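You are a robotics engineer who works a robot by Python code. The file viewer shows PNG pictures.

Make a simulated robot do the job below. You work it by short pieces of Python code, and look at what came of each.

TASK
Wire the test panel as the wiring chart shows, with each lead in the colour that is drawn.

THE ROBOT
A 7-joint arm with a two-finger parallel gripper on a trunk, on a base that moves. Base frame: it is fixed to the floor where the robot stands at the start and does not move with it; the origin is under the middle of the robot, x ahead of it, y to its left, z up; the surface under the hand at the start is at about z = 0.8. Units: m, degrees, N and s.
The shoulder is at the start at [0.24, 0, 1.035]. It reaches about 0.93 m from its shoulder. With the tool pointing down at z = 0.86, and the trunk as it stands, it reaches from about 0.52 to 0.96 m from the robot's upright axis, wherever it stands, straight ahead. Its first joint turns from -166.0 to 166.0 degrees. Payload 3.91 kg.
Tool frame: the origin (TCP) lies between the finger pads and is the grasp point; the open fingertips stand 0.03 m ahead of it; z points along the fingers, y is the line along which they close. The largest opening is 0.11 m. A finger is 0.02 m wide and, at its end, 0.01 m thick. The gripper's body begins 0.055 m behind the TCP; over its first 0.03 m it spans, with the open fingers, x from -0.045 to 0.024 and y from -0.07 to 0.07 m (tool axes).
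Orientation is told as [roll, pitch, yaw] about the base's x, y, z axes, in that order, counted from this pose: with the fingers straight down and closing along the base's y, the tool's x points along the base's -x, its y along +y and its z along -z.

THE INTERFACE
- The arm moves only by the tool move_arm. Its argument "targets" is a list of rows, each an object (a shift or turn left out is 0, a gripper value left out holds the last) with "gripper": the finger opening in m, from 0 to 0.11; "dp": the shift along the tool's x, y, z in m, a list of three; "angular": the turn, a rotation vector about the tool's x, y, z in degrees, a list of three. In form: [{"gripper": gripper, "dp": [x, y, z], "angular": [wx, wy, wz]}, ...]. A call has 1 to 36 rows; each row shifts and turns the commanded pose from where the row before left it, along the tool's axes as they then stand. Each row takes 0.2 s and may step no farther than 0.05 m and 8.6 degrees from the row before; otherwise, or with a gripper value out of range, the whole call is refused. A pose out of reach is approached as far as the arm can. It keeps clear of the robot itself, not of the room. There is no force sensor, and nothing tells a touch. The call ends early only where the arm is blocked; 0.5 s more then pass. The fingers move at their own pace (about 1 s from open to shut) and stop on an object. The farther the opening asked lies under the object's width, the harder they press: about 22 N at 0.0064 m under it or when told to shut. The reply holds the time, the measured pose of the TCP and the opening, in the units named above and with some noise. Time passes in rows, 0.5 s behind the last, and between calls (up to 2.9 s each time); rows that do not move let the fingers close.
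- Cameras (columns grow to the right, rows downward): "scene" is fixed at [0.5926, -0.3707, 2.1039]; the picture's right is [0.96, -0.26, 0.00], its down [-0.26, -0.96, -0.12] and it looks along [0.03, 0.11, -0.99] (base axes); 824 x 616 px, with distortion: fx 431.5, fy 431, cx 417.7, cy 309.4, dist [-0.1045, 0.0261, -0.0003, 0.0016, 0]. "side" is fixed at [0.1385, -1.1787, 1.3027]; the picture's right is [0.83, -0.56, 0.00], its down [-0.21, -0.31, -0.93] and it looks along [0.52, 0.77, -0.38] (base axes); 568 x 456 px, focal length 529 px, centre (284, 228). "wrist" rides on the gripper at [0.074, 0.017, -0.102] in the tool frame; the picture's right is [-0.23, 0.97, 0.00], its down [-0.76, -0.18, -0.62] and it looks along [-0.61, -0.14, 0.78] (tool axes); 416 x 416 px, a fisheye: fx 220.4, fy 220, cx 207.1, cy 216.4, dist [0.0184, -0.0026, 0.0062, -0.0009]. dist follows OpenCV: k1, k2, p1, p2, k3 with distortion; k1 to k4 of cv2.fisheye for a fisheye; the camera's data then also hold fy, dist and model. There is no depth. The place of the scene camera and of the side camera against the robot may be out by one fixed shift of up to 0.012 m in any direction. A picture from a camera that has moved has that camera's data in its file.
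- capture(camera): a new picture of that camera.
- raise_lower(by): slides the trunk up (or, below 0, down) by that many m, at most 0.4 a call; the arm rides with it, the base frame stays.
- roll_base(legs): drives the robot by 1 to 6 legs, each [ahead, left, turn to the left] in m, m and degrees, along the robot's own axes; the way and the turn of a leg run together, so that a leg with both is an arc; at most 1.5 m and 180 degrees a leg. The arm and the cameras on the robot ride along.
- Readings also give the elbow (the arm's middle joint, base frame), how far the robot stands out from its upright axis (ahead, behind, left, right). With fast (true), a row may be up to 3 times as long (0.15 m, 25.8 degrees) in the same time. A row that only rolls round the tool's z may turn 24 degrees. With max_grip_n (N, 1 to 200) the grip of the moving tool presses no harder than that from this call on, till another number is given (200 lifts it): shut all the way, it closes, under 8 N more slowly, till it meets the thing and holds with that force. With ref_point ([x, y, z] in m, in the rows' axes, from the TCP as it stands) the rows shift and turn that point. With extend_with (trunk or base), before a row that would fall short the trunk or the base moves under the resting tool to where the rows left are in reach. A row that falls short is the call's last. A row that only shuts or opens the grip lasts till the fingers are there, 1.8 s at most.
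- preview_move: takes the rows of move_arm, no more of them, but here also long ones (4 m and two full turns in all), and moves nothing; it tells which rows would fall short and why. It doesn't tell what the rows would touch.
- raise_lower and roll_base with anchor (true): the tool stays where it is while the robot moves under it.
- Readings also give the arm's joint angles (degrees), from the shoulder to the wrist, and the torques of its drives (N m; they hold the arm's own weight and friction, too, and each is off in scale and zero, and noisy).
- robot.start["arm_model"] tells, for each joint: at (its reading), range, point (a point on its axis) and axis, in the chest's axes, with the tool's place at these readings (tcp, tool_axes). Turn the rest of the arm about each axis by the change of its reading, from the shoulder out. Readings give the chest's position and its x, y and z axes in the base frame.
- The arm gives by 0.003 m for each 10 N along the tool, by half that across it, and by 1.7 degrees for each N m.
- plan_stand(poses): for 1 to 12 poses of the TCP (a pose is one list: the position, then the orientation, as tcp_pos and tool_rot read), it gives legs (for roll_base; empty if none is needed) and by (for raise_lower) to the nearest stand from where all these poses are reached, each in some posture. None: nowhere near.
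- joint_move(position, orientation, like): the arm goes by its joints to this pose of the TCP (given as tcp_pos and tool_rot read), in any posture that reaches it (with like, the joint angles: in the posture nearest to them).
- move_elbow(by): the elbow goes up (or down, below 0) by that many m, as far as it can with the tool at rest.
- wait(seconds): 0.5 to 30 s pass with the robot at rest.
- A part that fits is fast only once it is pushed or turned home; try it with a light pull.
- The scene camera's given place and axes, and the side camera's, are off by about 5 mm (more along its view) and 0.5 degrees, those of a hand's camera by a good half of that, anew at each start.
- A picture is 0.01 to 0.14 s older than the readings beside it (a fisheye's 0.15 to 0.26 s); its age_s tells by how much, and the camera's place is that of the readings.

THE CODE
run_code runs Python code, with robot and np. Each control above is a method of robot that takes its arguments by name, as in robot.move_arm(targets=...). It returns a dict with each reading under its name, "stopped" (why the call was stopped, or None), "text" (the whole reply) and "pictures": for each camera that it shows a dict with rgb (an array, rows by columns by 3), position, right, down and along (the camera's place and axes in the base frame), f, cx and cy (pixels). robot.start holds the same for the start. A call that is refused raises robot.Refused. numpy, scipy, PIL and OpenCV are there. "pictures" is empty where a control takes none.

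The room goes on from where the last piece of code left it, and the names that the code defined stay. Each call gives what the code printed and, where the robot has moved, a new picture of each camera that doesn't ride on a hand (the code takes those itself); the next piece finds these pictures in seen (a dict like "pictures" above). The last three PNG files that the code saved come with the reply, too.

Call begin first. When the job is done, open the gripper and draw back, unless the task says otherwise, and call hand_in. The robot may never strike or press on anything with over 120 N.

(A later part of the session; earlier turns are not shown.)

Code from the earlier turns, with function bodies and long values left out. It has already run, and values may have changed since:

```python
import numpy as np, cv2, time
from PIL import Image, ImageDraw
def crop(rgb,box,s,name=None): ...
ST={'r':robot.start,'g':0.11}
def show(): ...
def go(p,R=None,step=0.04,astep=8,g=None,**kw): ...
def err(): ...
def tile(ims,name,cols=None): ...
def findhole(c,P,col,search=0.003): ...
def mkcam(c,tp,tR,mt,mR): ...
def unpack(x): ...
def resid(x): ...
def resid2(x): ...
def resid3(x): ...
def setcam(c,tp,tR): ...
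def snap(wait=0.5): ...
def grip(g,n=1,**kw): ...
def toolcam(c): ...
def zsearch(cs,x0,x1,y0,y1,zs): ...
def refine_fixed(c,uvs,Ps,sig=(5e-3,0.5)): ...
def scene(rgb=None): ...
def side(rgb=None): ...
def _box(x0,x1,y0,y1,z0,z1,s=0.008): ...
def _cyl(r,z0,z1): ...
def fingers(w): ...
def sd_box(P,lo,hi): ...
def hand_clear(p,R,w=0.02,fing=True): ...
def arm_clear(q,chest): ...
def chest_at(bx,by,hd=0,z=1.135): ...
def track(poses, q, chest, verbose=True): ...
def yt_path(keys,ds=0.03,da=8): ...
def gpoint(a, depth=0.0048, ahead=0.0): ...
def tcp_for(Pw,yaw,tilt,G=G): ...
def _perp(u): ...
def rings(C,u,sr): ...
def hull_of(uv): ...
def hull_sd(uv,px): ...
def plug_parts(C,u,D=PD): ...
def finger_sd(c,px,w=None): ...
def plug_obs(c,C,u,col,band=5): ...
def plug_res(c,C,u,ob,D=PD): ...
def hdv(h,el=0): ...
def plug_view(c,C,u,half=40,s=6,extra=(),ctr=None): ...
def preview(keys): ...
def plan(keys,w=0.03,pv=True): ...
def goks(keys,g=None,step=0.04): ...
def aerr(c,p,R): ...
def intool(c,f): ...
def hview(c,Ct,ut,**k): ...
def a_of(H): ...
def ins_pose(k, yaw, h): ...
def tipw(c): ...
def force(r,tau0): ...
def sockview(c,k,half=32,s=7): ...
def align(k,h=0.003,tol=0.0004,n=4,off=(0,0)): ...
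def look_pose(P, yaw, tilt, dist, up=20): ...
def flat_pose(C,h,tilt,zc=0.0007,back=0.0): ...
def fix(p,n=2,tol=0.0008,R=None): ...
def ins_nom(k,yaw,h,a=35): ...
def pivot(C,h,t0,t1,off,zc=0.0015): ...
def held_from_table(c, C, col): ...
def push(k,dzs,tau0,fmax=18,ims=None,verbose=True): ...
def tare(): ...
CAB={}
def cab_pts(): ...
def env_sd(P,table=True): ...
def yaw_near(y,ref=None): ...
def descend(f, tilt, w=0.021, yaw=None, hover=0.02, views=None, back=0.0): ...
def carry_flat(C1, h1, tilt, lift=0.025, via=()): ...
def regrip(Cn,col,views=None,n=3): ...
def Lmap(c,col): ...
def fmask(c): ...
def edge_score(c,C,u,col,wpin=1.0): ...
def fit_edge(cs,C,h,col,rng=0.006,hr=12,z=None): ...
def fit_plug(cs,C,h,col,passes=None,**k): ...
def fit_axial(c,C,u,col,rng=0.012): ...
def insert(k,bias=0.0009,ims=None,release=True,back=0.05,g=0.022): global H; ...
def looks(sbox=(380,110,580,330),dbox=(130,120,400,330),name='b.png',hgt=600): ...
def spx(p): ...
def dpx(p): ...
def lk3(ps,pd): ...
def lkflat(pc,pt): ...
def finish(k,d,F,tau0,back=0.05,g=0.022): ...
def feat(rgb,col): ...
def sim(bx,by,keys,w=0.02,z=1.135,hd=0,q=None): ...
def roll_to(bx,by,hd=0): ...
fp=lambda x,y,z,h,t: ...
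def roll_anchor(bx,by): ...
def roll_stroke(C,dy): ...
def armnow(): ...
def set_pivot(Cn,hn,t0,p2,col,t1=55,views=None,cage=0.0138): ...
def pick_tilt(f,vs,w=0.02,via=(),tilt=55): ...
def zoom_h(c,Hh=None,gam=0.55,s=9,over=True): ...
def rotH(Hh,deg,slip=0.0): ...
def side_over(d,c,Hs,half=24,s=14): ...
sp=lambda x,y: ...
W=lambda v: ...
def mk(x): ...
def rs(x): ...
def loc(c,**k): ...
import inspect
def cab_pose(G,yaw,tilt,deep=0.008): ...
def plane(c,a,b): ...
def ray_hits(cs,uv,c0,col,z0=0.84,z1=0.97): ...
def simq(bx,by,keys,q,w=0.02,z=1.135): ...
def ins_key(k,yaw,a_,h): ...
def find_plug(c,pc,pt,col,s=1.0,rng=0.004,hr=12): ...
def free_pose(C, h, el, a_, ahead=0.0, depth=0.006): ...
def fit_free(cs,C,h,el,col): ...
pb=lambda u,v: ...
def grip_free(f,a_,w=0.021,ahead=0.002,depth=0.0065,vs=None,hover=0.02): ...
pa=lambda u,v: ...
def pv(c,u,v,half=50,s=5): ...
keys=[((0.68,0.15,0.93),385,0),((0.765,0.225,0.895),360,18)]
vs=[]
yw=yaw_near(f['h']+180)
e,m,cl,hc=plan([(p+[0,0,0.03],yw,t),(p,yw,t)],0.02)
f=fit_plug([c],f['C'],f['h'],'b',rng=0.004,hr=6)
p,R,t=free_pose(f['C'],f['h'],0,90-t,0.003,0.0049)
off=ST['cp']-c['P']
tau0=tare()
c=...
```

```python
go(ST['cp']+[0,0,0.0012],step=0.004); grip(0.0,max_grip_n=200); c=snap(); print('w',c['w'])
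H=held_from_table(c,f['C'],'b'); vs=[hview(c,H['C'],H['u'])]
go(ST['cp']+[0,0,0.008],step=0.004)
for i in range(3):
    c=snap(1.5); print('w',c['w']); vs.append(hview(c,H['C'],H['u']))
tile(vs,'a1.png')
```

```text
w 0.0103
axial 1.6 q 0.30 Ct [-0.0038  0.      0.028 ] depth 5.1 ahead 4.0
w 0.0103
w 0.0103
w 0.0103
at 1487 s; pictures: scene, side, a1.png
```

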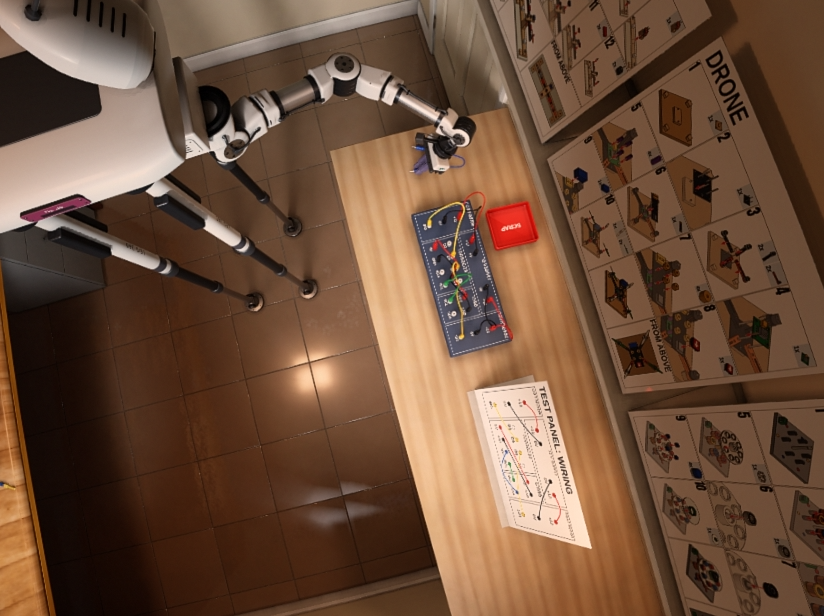

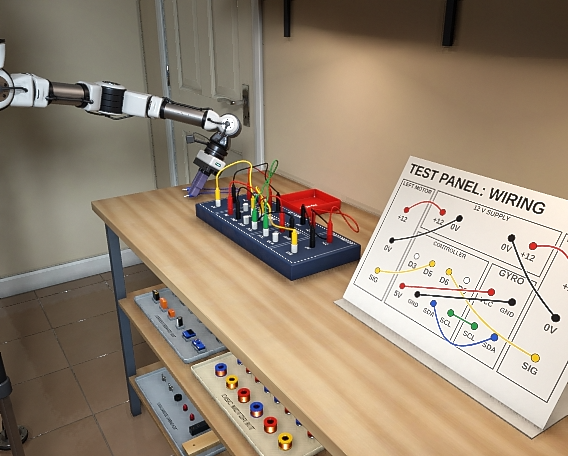

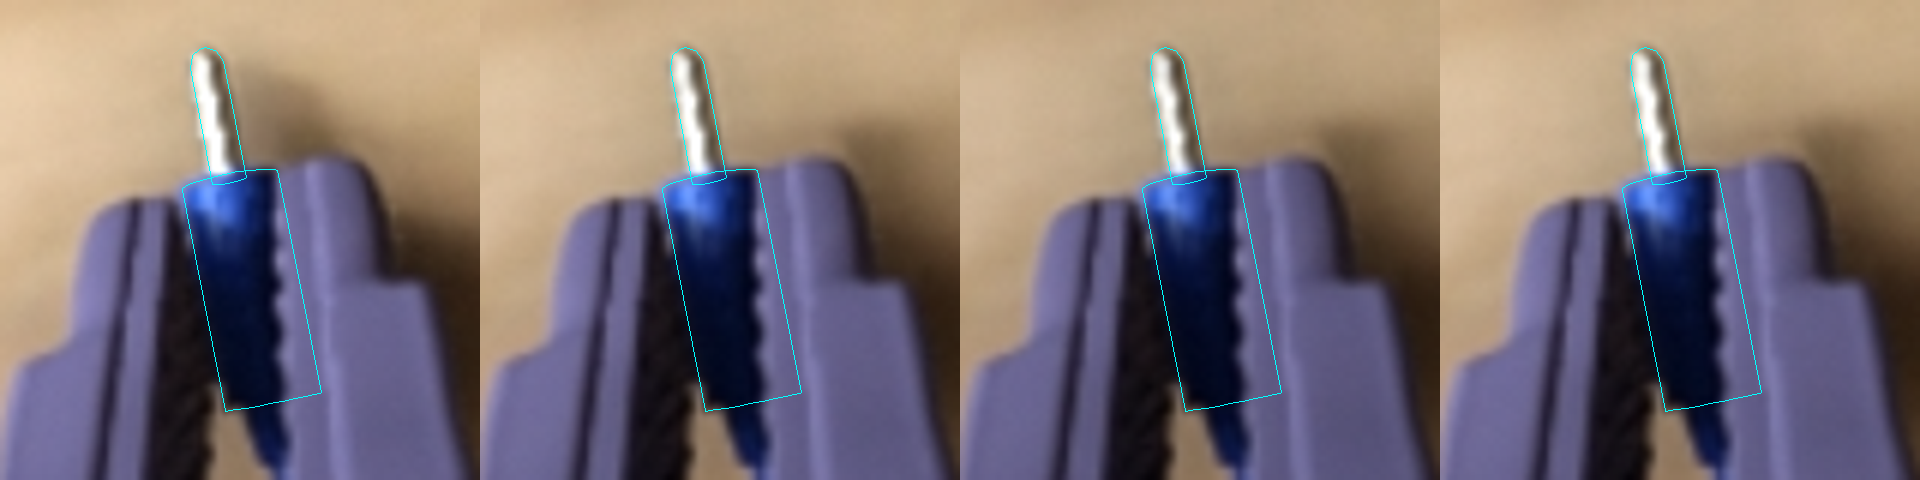

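```python
keys=[(ST['cp']+[0,0,0.015],356,30),((0.72,0.195,0.865),368,22),((0.66,0.15,0.87),385,12),((0.61,0.07,0.875),400,2)]
e,m,cl,hc=plan(keys,0.011); assert e<0.002 and min(v[0] for v in hc.values())>0.012
vs=[]
for k in keys:
    goks([k],step=0.012); c=snap(); print(c['w']); vs.append(hview(c,H['C'],H['u']))
    if c['w']<0.009: break
tile(vs,'a1.png'); show(); looks((330,110,560,360),(90,140,330,320))
```

```text
ik 0.0 (np.float64(14.9), 6) (0.128, 'cable') {'body': (0.054, 'cable'), 'neck': (0.103, 'cable'), 'cam': (0.165, 'cable'), 'fing': (0.048, 'panel')}
every row is in reach
0.0103
0.0103
0.0103
0.0103
t 1497.5 p [0.611  0.0696 0.8762] rot [-0.1, 2.1, 40.1] w 0.0103 q [-26.6, 85.4, 96.6, 120.2, -84.2, -85.1, -133.2] elb [0.6, 0.4371, 1.1061] chest [0.1678, 0.2975, 1.1386]
at 1499 s; pictures: scene, side, a1.png, b.png
```

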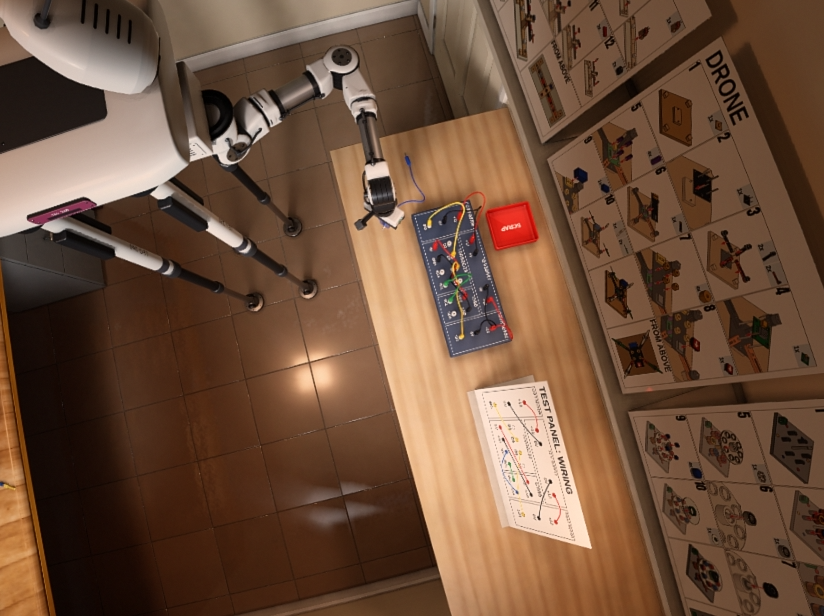

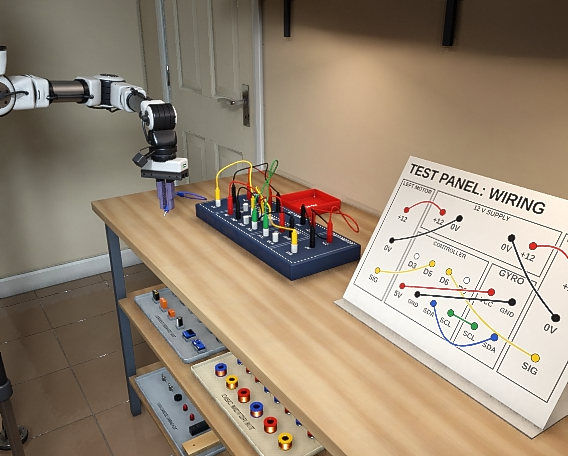

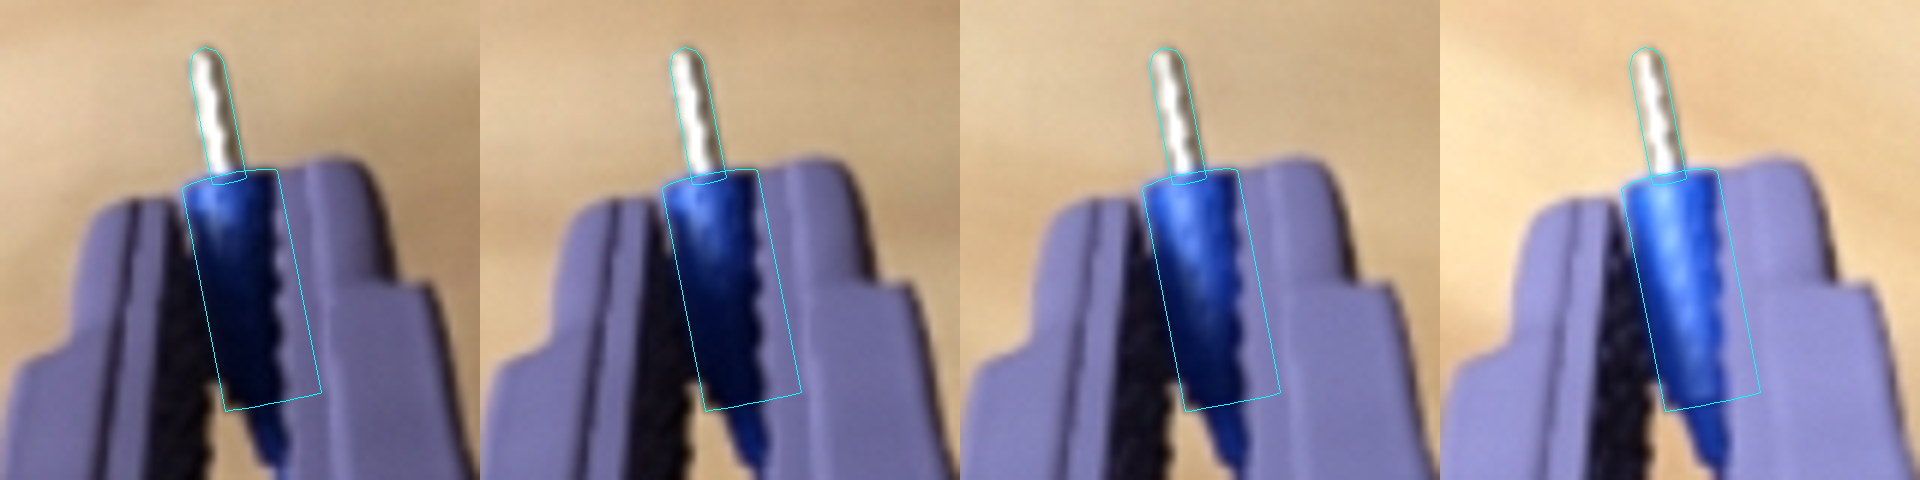

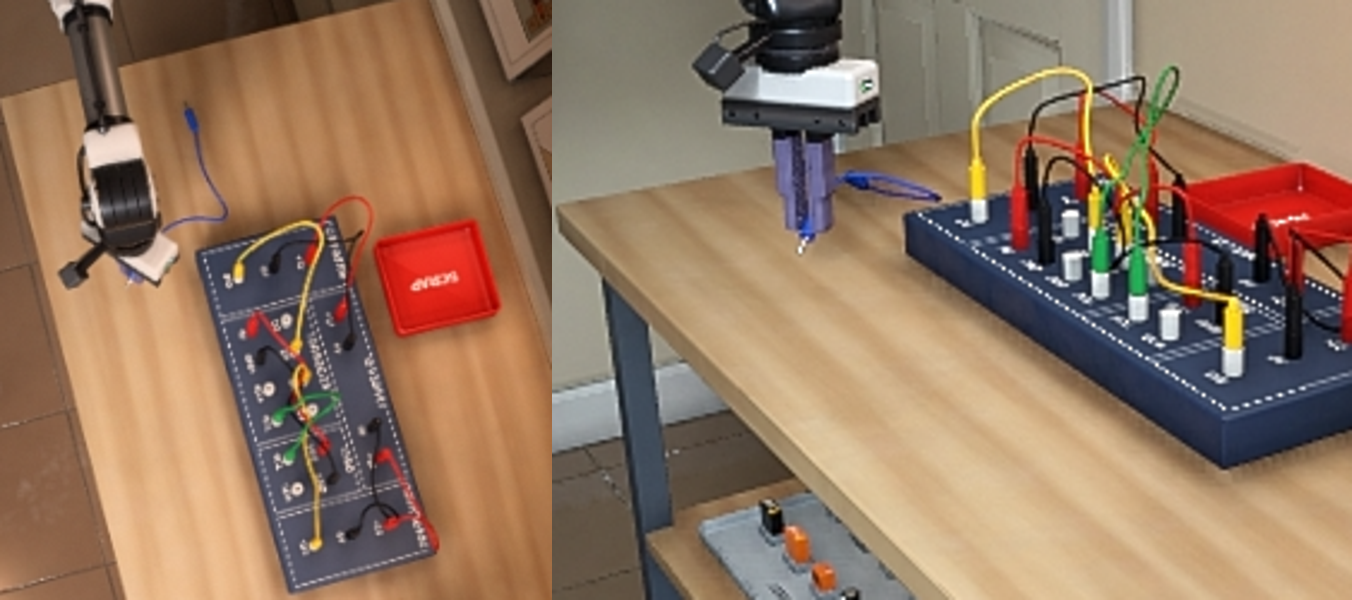

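```python
goks([((0.58,0.04,0.875),403,0)],step=0.015)
roll_anchor(-0.08,0.05); roll_anchor(-0.12,-0.25); show()
keys=[((0.555,-0.08,0.875),420,0),((0.55,-0.20,0.875),425,0),((0.55,-0.30,0.875),425,0)]
e,m,cl,hc=plan(keys,0.011); assert e<0.002 and min(v[0] for v in hc.values())>0.012
goks(keys,step=0.015); c=snap(); print(c['w']); tile([hview(c,H['C'],H['u'])],'a1.png'); show(); looks((330,150,560,400),(110,150,350,330))
```

```text
base [-0.0772, 0.0434, 0.7] [ 3.5 -7.3  1. ]
base [-0.1204, -0.2515, 1.5] [-4.1  3.2  0.3]
t 1516.1 p [0.5794 0.0359 0.8763] rot [-0.1, 0.1, 43.2] w 0.0107 q [-77.2, 89.4, 98.0, 94.1, -88.9, -82.0, -58.9] elb [0.2291, 0.1011, 1.1327] chest [0.0217, -0.2476, 1.1403]
ik 0.0 (np.float64(29.2), 4) (0.175, 'cable') {'body': (0.089, 'posts'), 'neck': (0.143, 'cable'), 'cam': (0.162, 'table'), 'fing': (0.101, 'panel')}
every row is in reach
0.0107
t 1524.1 p [ 0.5509 -0.2987  0.8742] rot [0.0, -0.1, 64.8] w 0.0107 q [-50.2, 88.4, 97.0, 117.3, -85.3, -84.6, -131.0] elb [0.3706, 0.0179, 1.1149] chest [0.0213, -0.2478, 1.1305]
at 1525 s; pictures: scene, side, a1.png, b.png
```

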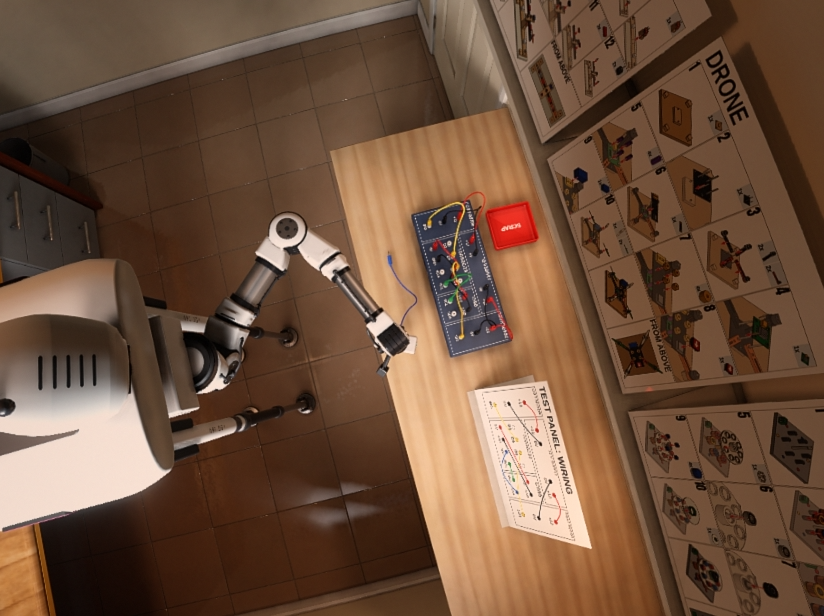

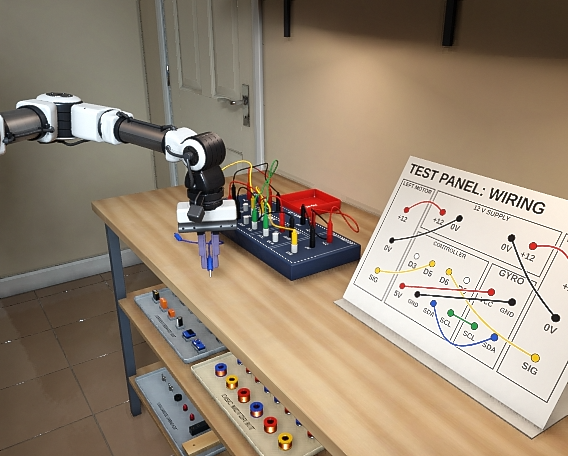

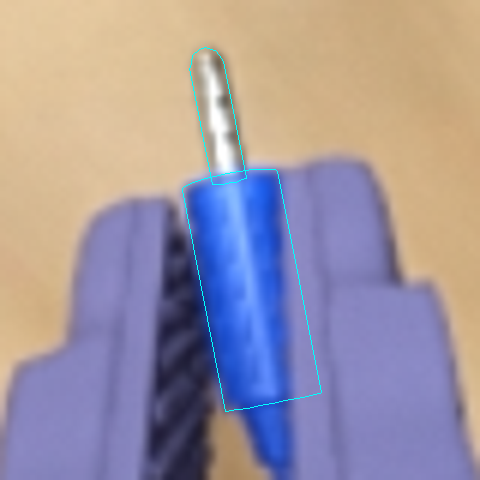

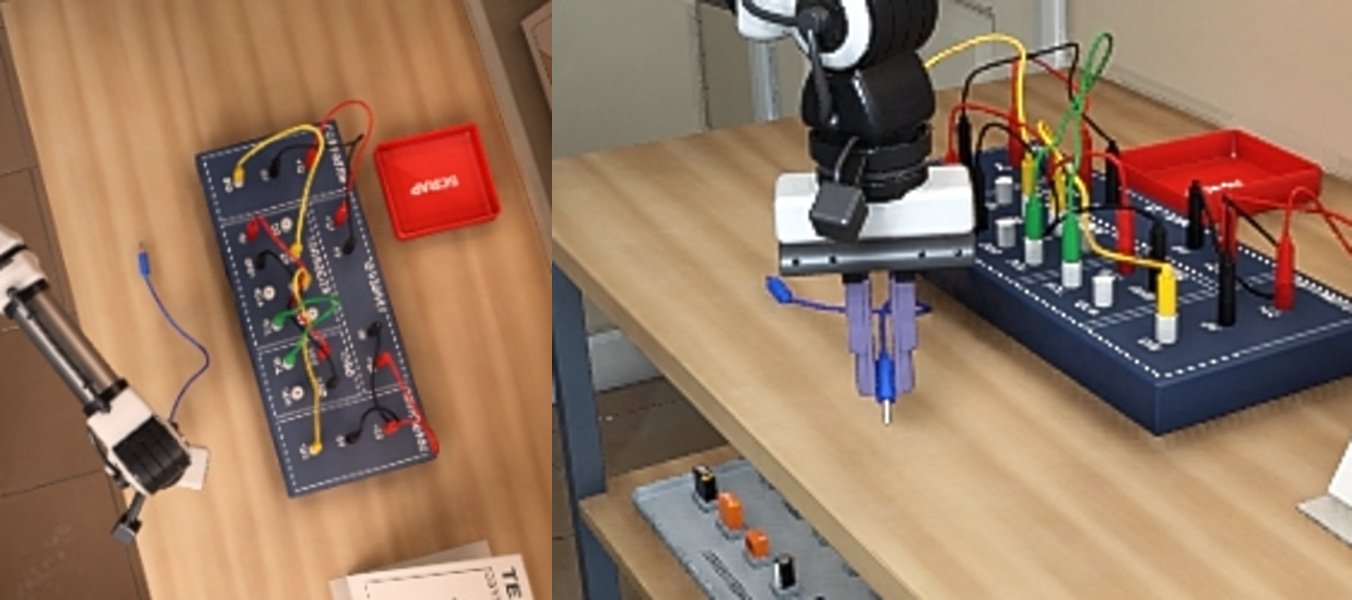

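```python
a=a_of(H); yaw=362; p1,R1=ins_pose('CSDA',yaw,0.016); p0_,_=ins_pose('CSDA',yaw,-0.02); print(a,hand_clear(p0_,R1,0.018))
keys=[((0.57,-0.26,0.905),410,-25),((0.60,-0.17,0.92),380,-48),((0.66,-0.13,0.925),yaw,-a),(p1,yaw,-a)]
e,m,cl,hc=plan(keys,0.011)
assert e<0.002 and min(v[0] for v in hc.values())>0.006
goks(keys,step=0.015)
c=snap(); loc(c); tile([sockview(c,'CSDA',half=38,s=6),crop(c['rgb'],(0,0,416,416),1.4)],'a.png')
show(); looks((330,150,560,400),(130,130,370,310))
```

```text
55.74695632158451 {'body': (0.06, 'cable'), 'neck': (0.104, 'table'), 'cam': (0.055, 'table'), 'fing': (0.003, 'posts')}
ik 0.0 (np.float64(12.6), 4) (0.17, 'table') {'body': (0.077, 'cable'), 'neck': (0.133, 'cable'), 'cam': (0.091, 'table'), 'fing': (0.006, 'cable')}
every row is in reach
Traceback (most recent call last):
  File "code183", line 4, in <module>
    assert e<0.002 and min(v[0] for v in hc.values())>0.006
           ^^^^^^^^^^^^^^^^^^^^^^^^^^^^^^^^^^^^^^^^^^^^^^^^
AssertionError
at 1529 s; pictures: scene, side
```

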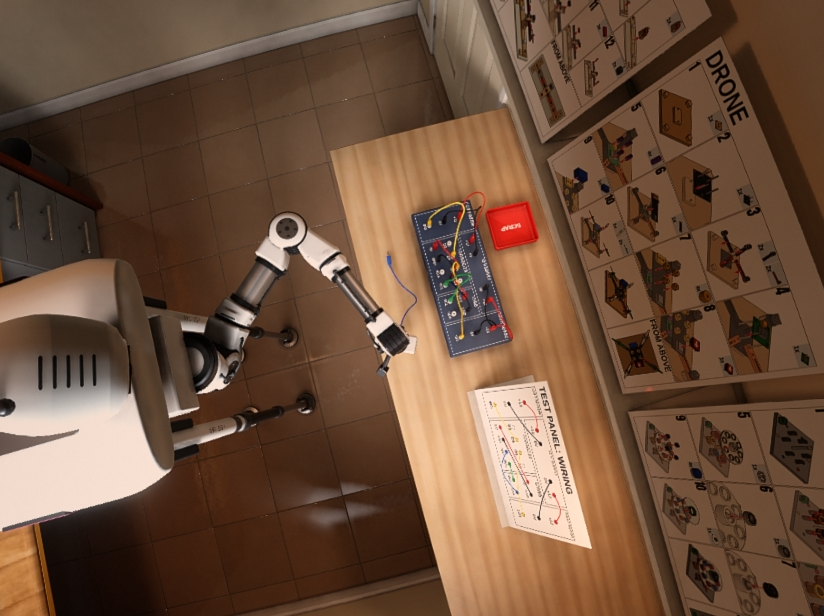

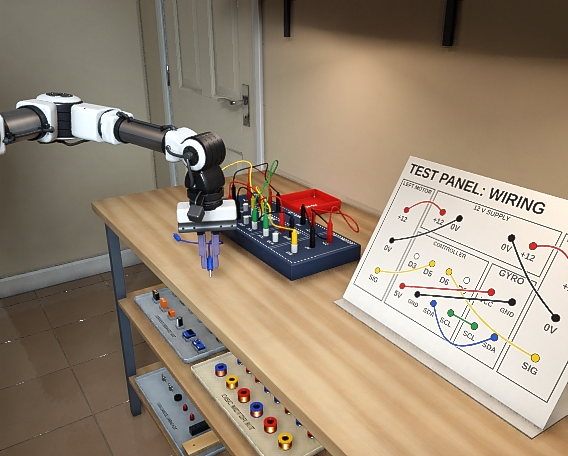

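```python
goks(keys,step=0.015)
c=snap(); loc(c); tile([sockview(c,'CSDA',half=38,s=6),crop(c['rgb'],(0,0,416,416),1.4)],'a.png')
show(); looks((330,150,560,400),(130,130,370,310))
```

```text
loc: too few ['CSDA']
t 1536.2 p [ 0.7106 -0.1257  0.9143] rot [0.2, -55.8, 1.9] w 0.0107 q [-64.9, 103.8, 116.3, 115.0, -21.7, -40.0, -96.3] elb [0.2926, 0.0676, 1.2049] chest [0.0211, -0.2479, 1.1338]
at 1536 s; pictures: scene, side, a.png, b.png
```

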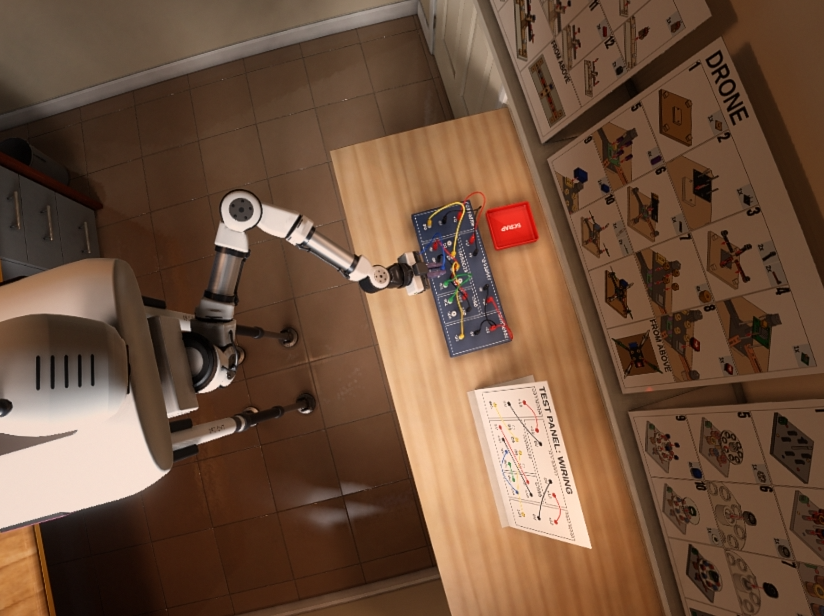

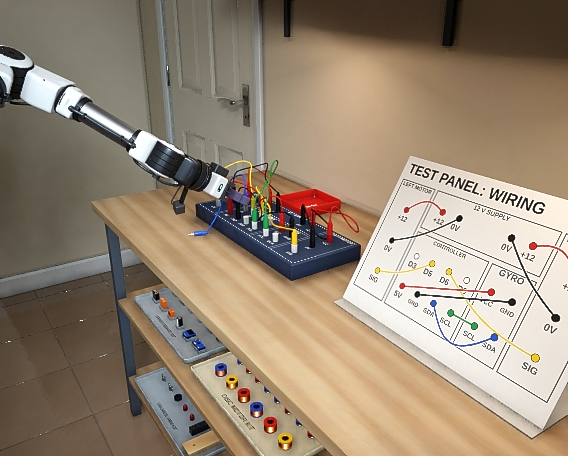

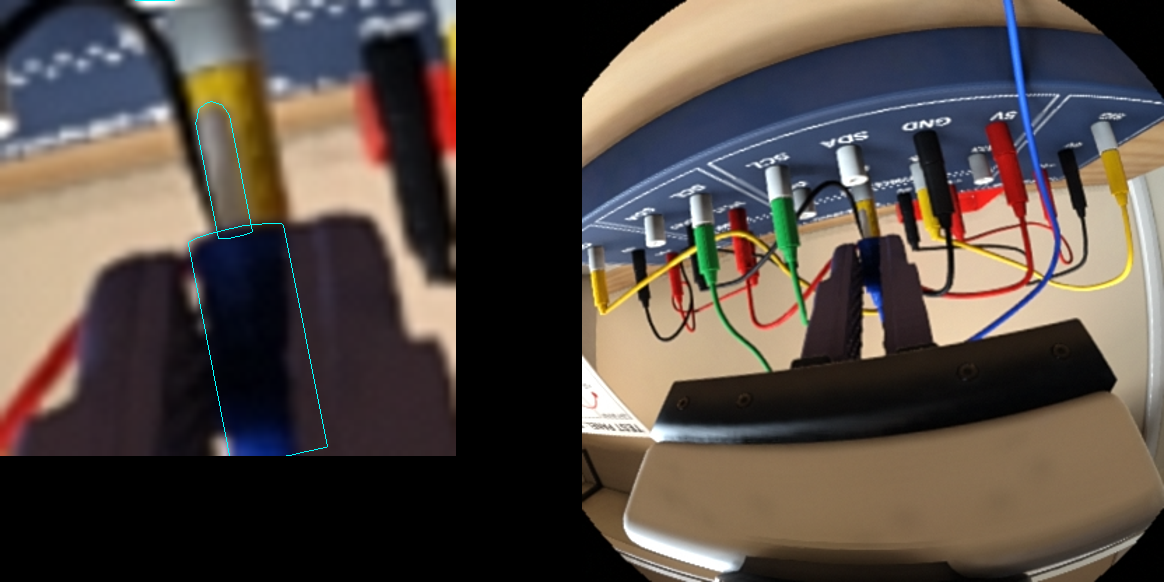

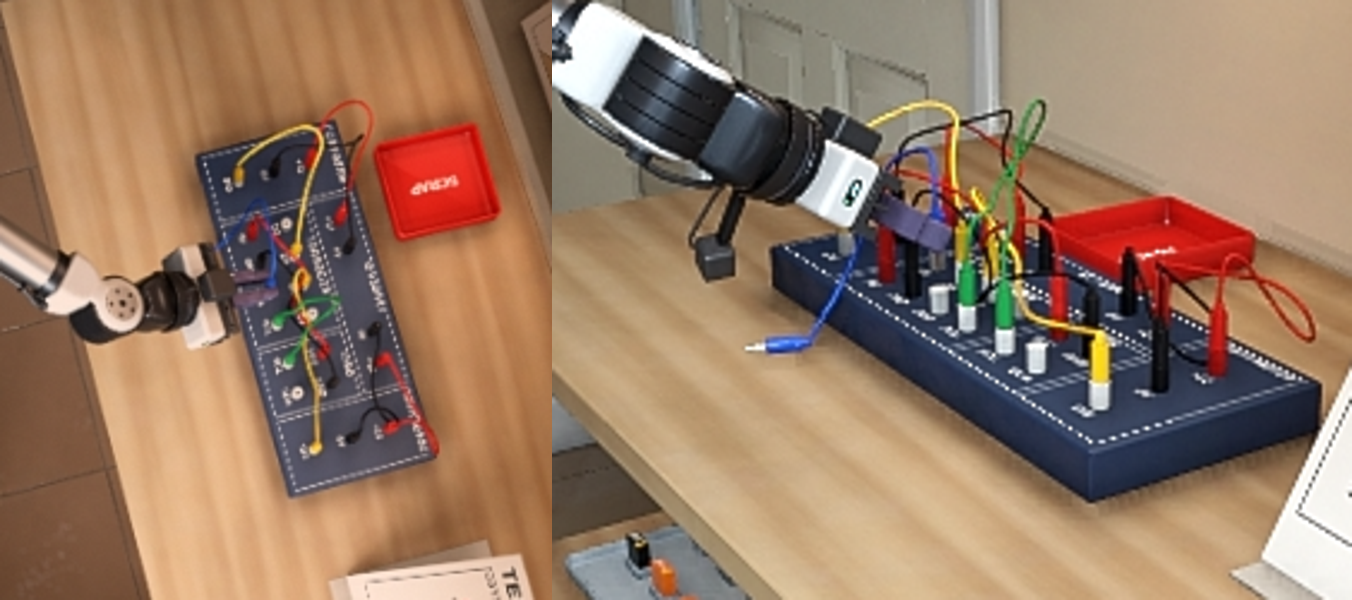

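```python
ims=[]
ok=insert('CSDA',bias=0.0005,ims=ims,g=0.018); print(ok)
tile(ims,'a.png'); show(); looks((330,150,560,400),(130,130,370,310))
```

```text
tip err [ 0.85 -0.57 -2.65] axis [ 0.002  0.002 -1.   ]
tip err [ 0.47 -0.21  0.37] axis [ 0.001  0.002 -1.   ]
  tip [-0.4  0.5 -2.6] F [ 0.7 -0.5  0.4]
  tip [-0.3 -0.4 -3.7] F [ 0.7 -0.7  2.8]
  tip [  0.3   0.2 -10.2] F [-2.2 -1.   6.4]
  tip [  0.4  -0.1 -10.8] F [-2.8 -0.8  8.4]
  tip [ -0.1  -0.  -14.1] F [-0.2 -1.6  8.6]
  tip [ -0.9  -0.3 -15.1] F [-1.4 -1.1  8.1]
  tip [  0.5   0.8 -15.6] F [-0.6 -1.4 12.7]
  tip [  1.1   1.1 -16. ] F [ 0.  -1.4 16.6]
pull test: moved 0.6 mm at -2.2 N OK
True
t 1558.0 p [ 0.6682 -0.1275  0.9084] rot [0.2, -55.6, 1.6] w 0.0178 q [-69.9, 103.6, 115.9, 122.6, -18.7, -43.0, -97.1] elb [0.2635, 0.0787, 1.2023] chest [0.0219, -0.2464, 1.1292]
at 1558 s; pictures: scene, side, a.png, b.png
```

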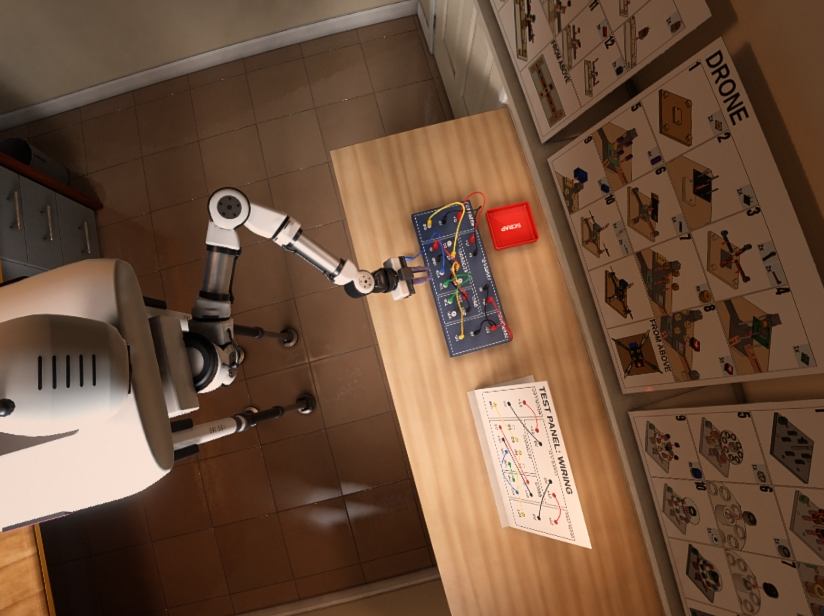

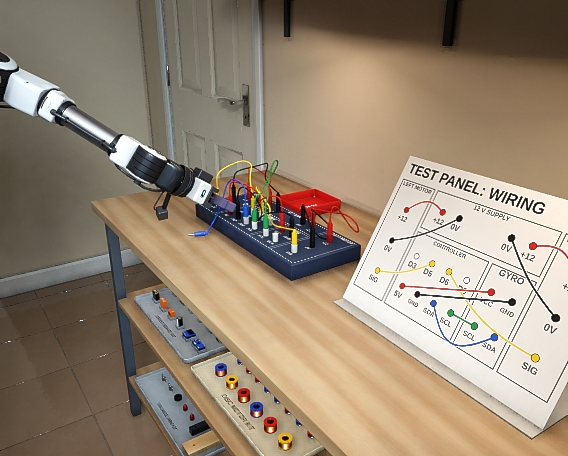

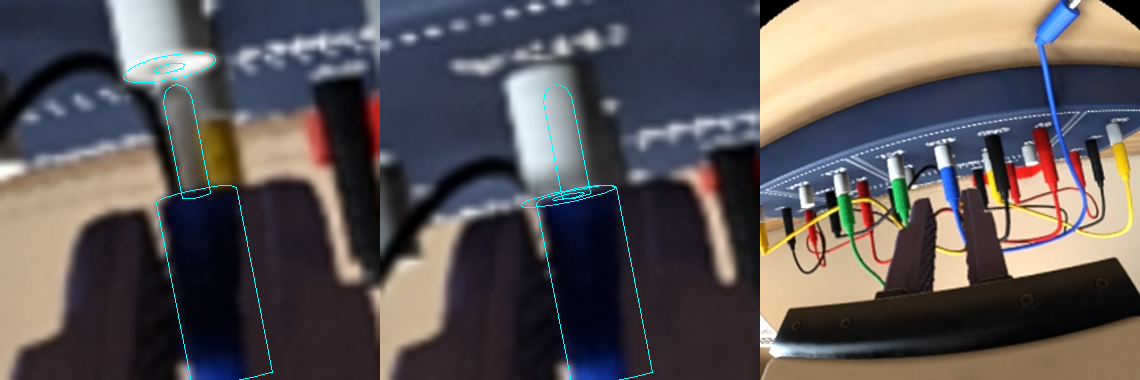

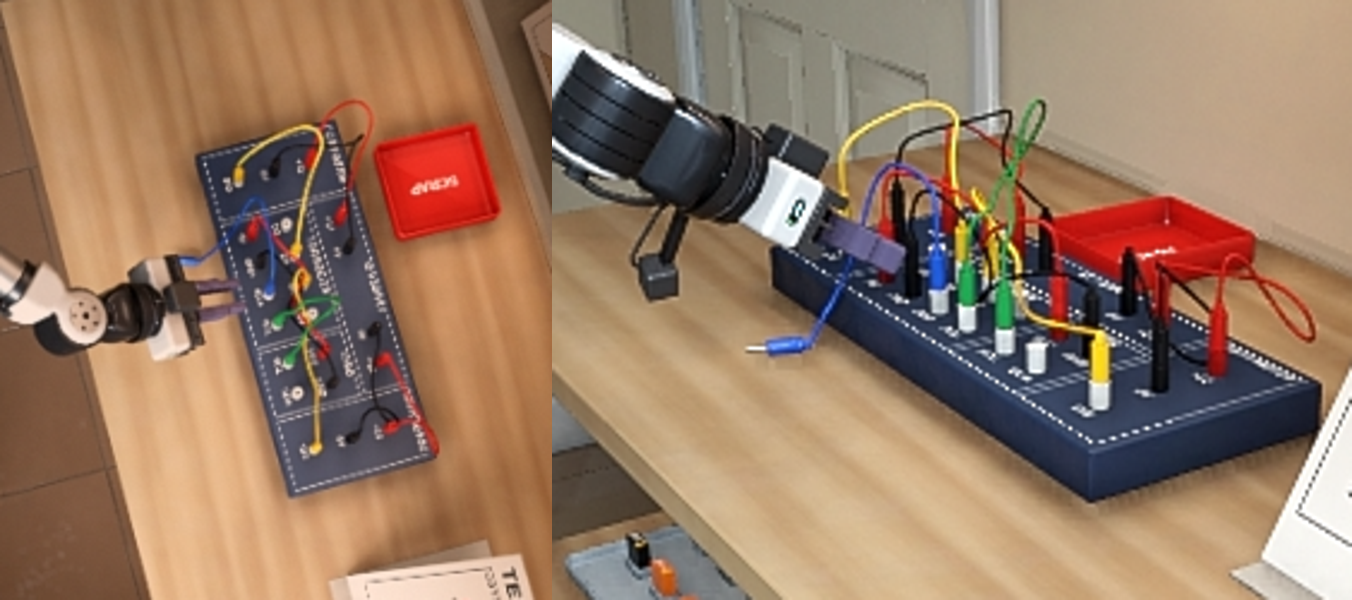

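```python
CAB['b1']=[[0.734,-0.125,0.895],[0.74,-0.10,0.93],[0.74,-0.05,0.935],[0.725,-0.025,0.91],[0.695,-0.04,0.855]]
goks([(ST['cp']+[-0.02,0.0,0.03],360,-42),((0.64,-0.08,0.94),345,-20)],step=0.03); c=snap()
P=lkflat((785,346),(745,349)) if False else None
crop(c['rgb'],(100,20,340,220),3.5).save('a.png'); looks((330,150,560,400),(130,130,370,310))
```

```text
at 1561 s; pictures: scene, side, a.png, b.png
```

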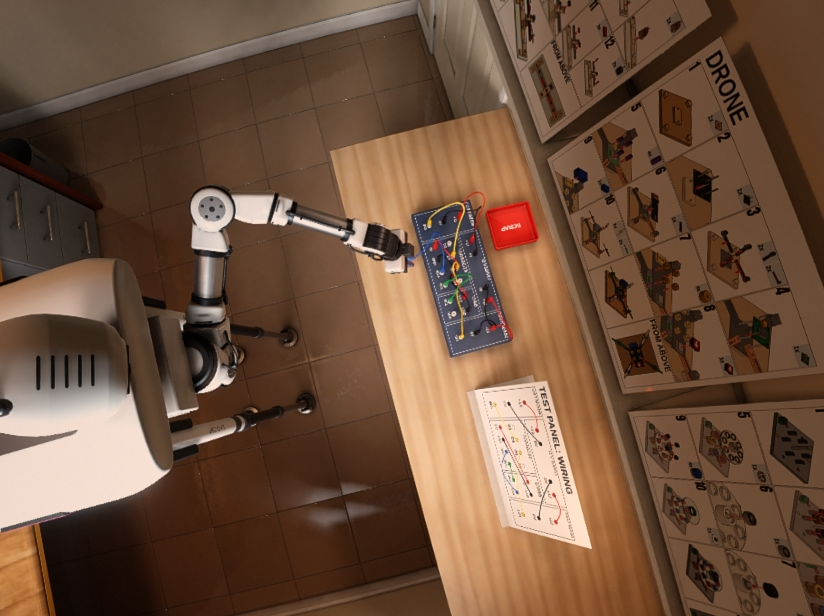

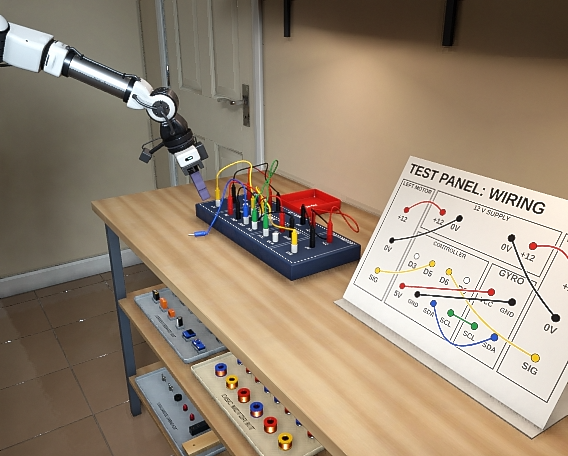

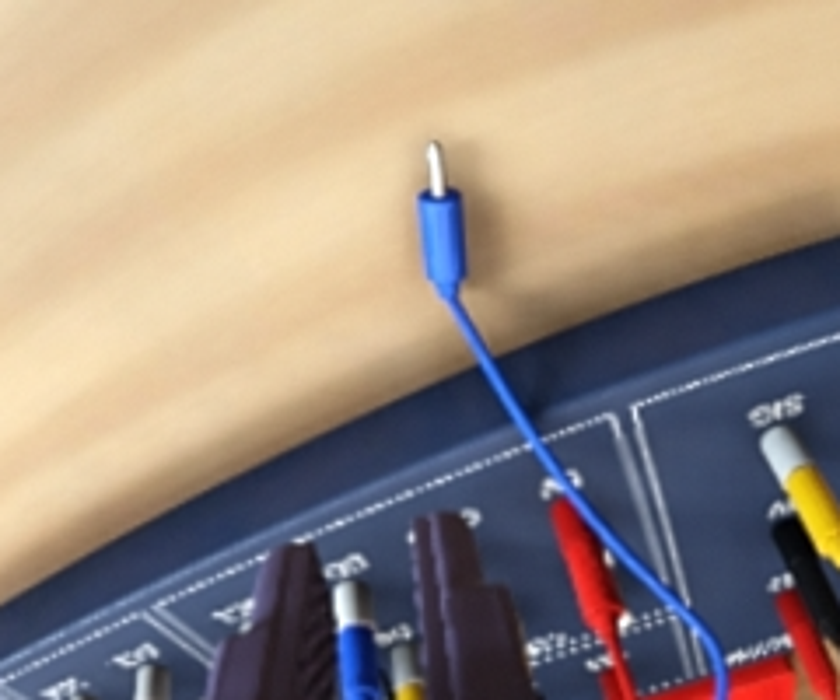

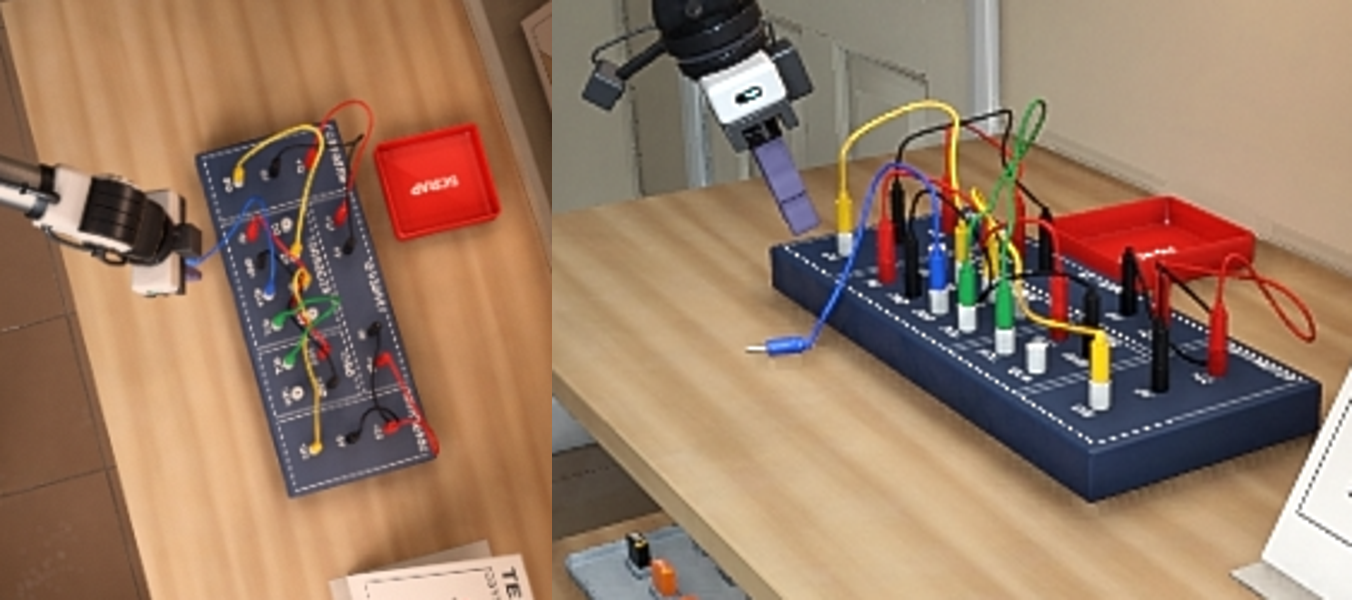

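```python
import inspect
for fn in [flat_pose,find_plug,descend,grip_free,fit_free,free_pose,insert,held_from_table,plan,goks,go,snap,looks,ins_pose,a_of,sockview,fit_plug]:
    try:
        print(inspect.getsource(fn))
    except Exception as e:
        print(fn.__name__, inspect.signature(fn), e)
f=find_plug(c,(226.3,88.6),(224,60.3),'b')
print(f)
looks((330,150,560,400),(130,130,370,310))
```

```text
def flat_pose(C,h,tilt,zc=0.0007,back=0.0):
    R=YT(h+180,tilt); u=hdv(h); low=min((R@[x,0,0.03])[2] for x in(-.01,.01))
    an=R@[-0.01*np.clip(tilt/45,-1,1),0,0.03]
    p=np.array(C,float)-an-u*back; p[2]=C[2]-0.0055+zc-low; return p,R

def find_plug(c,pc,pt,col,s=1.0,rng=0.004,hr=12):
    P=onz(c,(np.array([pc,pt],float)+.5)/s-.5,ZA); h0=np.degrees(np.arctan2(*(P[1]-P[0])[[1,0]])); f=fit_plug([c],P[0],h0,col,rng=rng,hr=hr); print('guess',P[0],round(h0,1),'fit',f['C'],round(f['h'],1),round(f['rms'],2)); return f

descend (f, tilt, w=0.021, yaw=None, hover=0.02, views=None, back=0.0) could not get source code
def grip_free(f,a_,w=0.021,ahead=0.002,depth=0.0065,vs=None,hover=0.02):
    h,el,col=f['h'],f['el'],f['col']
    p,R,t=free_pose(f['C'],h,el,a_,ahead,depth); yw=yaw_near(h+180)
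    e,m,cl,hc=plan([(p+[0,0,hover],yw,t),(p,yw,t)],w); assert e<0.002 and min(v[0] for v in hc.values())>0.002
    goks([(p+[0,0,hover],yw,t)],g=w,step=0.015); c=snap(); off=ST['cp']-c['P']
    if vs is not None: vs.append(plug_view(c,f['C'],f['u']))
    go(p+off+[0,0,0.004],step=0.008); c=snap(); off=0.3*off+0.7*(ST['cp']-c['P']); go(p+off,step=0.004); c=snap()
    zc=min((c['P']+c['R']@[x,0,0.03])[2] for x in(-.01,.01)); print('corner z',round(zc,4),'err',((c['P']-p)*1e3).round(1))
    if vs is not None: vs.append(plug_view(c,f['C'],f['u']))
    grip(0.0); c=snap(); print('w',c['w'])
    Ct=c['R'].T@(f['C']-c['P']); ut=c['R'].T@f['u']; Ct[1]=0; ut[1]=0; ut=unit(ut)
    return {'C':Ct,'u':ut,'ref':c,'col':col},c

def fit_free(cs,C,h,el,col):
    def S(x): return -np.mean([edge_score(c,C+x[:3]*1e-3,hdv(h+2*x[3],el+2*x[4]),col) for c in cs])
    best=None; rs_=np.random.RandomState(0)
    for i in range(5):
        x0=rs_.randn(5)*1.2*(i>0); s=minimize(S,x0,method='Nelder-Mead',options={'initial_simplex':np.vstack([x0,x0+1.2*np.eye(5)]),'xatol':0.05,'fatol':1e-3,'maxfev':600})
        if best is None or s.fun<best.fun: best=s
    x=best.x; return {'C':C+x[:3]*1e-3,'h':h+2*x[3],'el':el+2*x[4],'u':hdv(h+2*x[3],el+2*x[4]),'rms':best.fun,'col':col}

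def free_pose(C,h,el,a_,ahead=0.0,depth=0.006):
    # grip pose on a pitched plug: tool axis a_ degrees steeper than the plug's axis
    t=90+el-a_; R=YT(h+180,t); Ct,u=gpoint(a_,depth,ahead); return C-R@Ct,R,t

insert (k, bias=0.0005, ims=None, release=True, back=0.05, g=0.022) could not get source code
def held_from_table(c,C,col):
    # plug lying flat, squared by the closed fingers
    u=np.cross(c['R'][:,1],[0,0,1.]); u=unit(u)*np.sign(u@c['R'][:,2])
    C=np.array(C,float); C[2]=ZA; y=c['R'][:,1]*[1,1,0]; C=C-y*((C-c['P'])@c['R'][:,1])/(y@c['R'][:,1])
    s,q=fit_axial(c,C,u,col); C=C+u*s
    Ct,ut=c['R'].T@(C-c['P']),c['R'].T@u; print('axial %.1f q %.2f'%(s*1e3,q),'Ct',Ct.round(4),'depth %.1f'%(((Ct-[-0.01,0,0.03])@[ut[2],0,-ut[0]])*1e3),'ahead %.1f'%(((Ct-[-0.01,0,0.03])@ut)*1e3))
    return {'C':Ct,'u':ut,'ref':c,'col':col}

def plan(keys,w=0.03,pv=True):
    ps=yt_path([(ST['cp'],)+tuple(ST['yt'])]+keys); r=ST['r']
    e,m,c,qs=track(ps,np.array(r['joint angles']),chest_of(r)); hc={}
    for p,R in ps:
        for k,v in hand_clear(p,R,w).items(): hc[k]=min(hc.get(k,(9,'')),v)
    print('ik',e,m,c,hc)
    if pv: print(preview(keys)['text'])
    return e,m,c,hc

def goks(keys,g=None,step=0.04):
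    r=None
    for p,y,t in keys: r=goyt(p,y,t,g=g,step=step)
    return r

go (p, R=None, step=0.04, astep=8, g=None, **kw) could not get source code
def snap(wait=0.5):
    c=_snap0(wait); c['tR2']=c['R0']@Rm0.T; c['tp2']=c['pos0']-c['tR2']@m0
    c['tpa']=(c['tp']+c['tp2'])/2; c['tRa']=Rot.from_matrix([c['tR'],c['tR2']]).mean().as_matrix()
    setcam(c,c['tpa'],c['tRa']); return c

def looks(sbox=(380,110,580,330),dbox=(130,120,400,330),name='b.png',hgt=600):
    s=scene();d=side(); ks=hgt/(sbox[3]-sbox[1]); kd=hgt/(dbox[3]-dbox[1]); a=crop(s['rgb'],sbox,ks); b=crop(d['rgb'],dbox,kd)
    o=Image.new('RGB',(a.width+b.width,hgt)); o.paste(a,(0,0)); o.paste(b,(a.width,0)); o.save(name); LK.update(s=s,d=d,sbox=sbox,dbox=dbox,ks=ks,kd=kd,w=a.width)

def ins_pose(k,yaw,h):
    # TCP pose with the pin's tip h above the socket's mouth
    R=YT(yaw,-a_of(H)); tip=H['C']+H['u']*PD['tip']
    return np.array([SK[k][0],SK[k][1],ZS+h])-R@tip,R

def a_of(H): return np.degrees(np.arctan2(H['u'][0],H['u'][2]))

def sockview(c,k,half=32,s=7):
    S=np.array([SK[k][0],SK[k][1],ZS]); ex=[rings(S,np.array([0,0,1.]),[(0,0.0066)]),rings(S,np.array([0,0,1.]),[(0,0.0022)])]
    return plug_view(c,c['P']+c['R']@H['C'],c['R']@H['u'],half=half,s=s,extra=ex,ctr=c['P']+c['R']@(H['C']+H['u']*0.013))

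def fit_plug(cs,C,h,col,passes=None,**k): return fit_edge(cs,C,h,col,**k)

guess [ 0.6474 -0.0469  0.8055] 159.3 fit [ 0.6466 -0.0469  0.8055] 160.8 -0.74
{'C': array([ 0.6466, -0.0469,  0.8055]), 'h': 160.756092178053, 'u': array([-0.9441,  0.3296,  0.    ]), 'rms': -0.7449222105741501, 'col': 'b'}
at 1561 s; pictures: b.png
```

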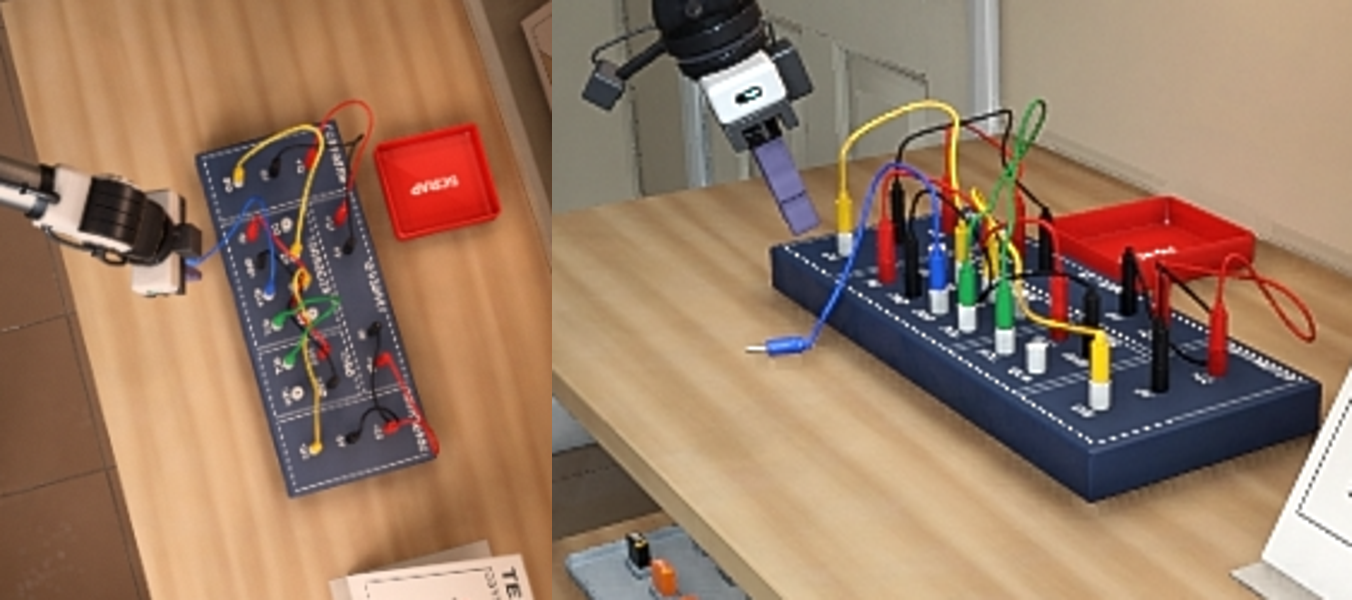

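```python
print(CAB.keys()); print(CAB.get('b1'))
t0=5
p,R=flat_pose(f['C'],f['h'],t0); yw=yaw_near(f['h']+180); print(p,yw,ST['yt'],ST['cp'])
keys=[(np.array([0.635,-0.05,0.92]),yw,t0),(p+[0,0,0.05],yw,t0),(p,yw,t0)]
e,m,cl,hc=plan(keys,0.021)
Image.fromarray(c['rgb']).resize((832,832),Image.LANCZOS).save('a.png')
```

```text
dict_keys(['r1', 'k1', 'y1', 'r2', 'k2', 'y2', 'r3', 'k3', 'g1', 'b1'])
[[0.734, -0.125, 0.895], [0.74, -0.1, 0.93], [0.74, -0.05, 0.935], [0.725, -0.025, 0.91], [0.695, -0.04, 0.855]]
[ 0.648  -0.0474  0.8315] 340.756092178053 (345, -20) [ 0.64 -0.08  0.94]
ik 0.0 (np.float64(24.1), 6) (0.064, 'cable') {'body': (0.003, 'cable'), 'neck': (0.033, 'cable'), 'cam': (0.113, 'cable'), 'fing': (0.026, 'panel')}
every row is in reach
at 1561 s; pictures: scene, side, a.png
```

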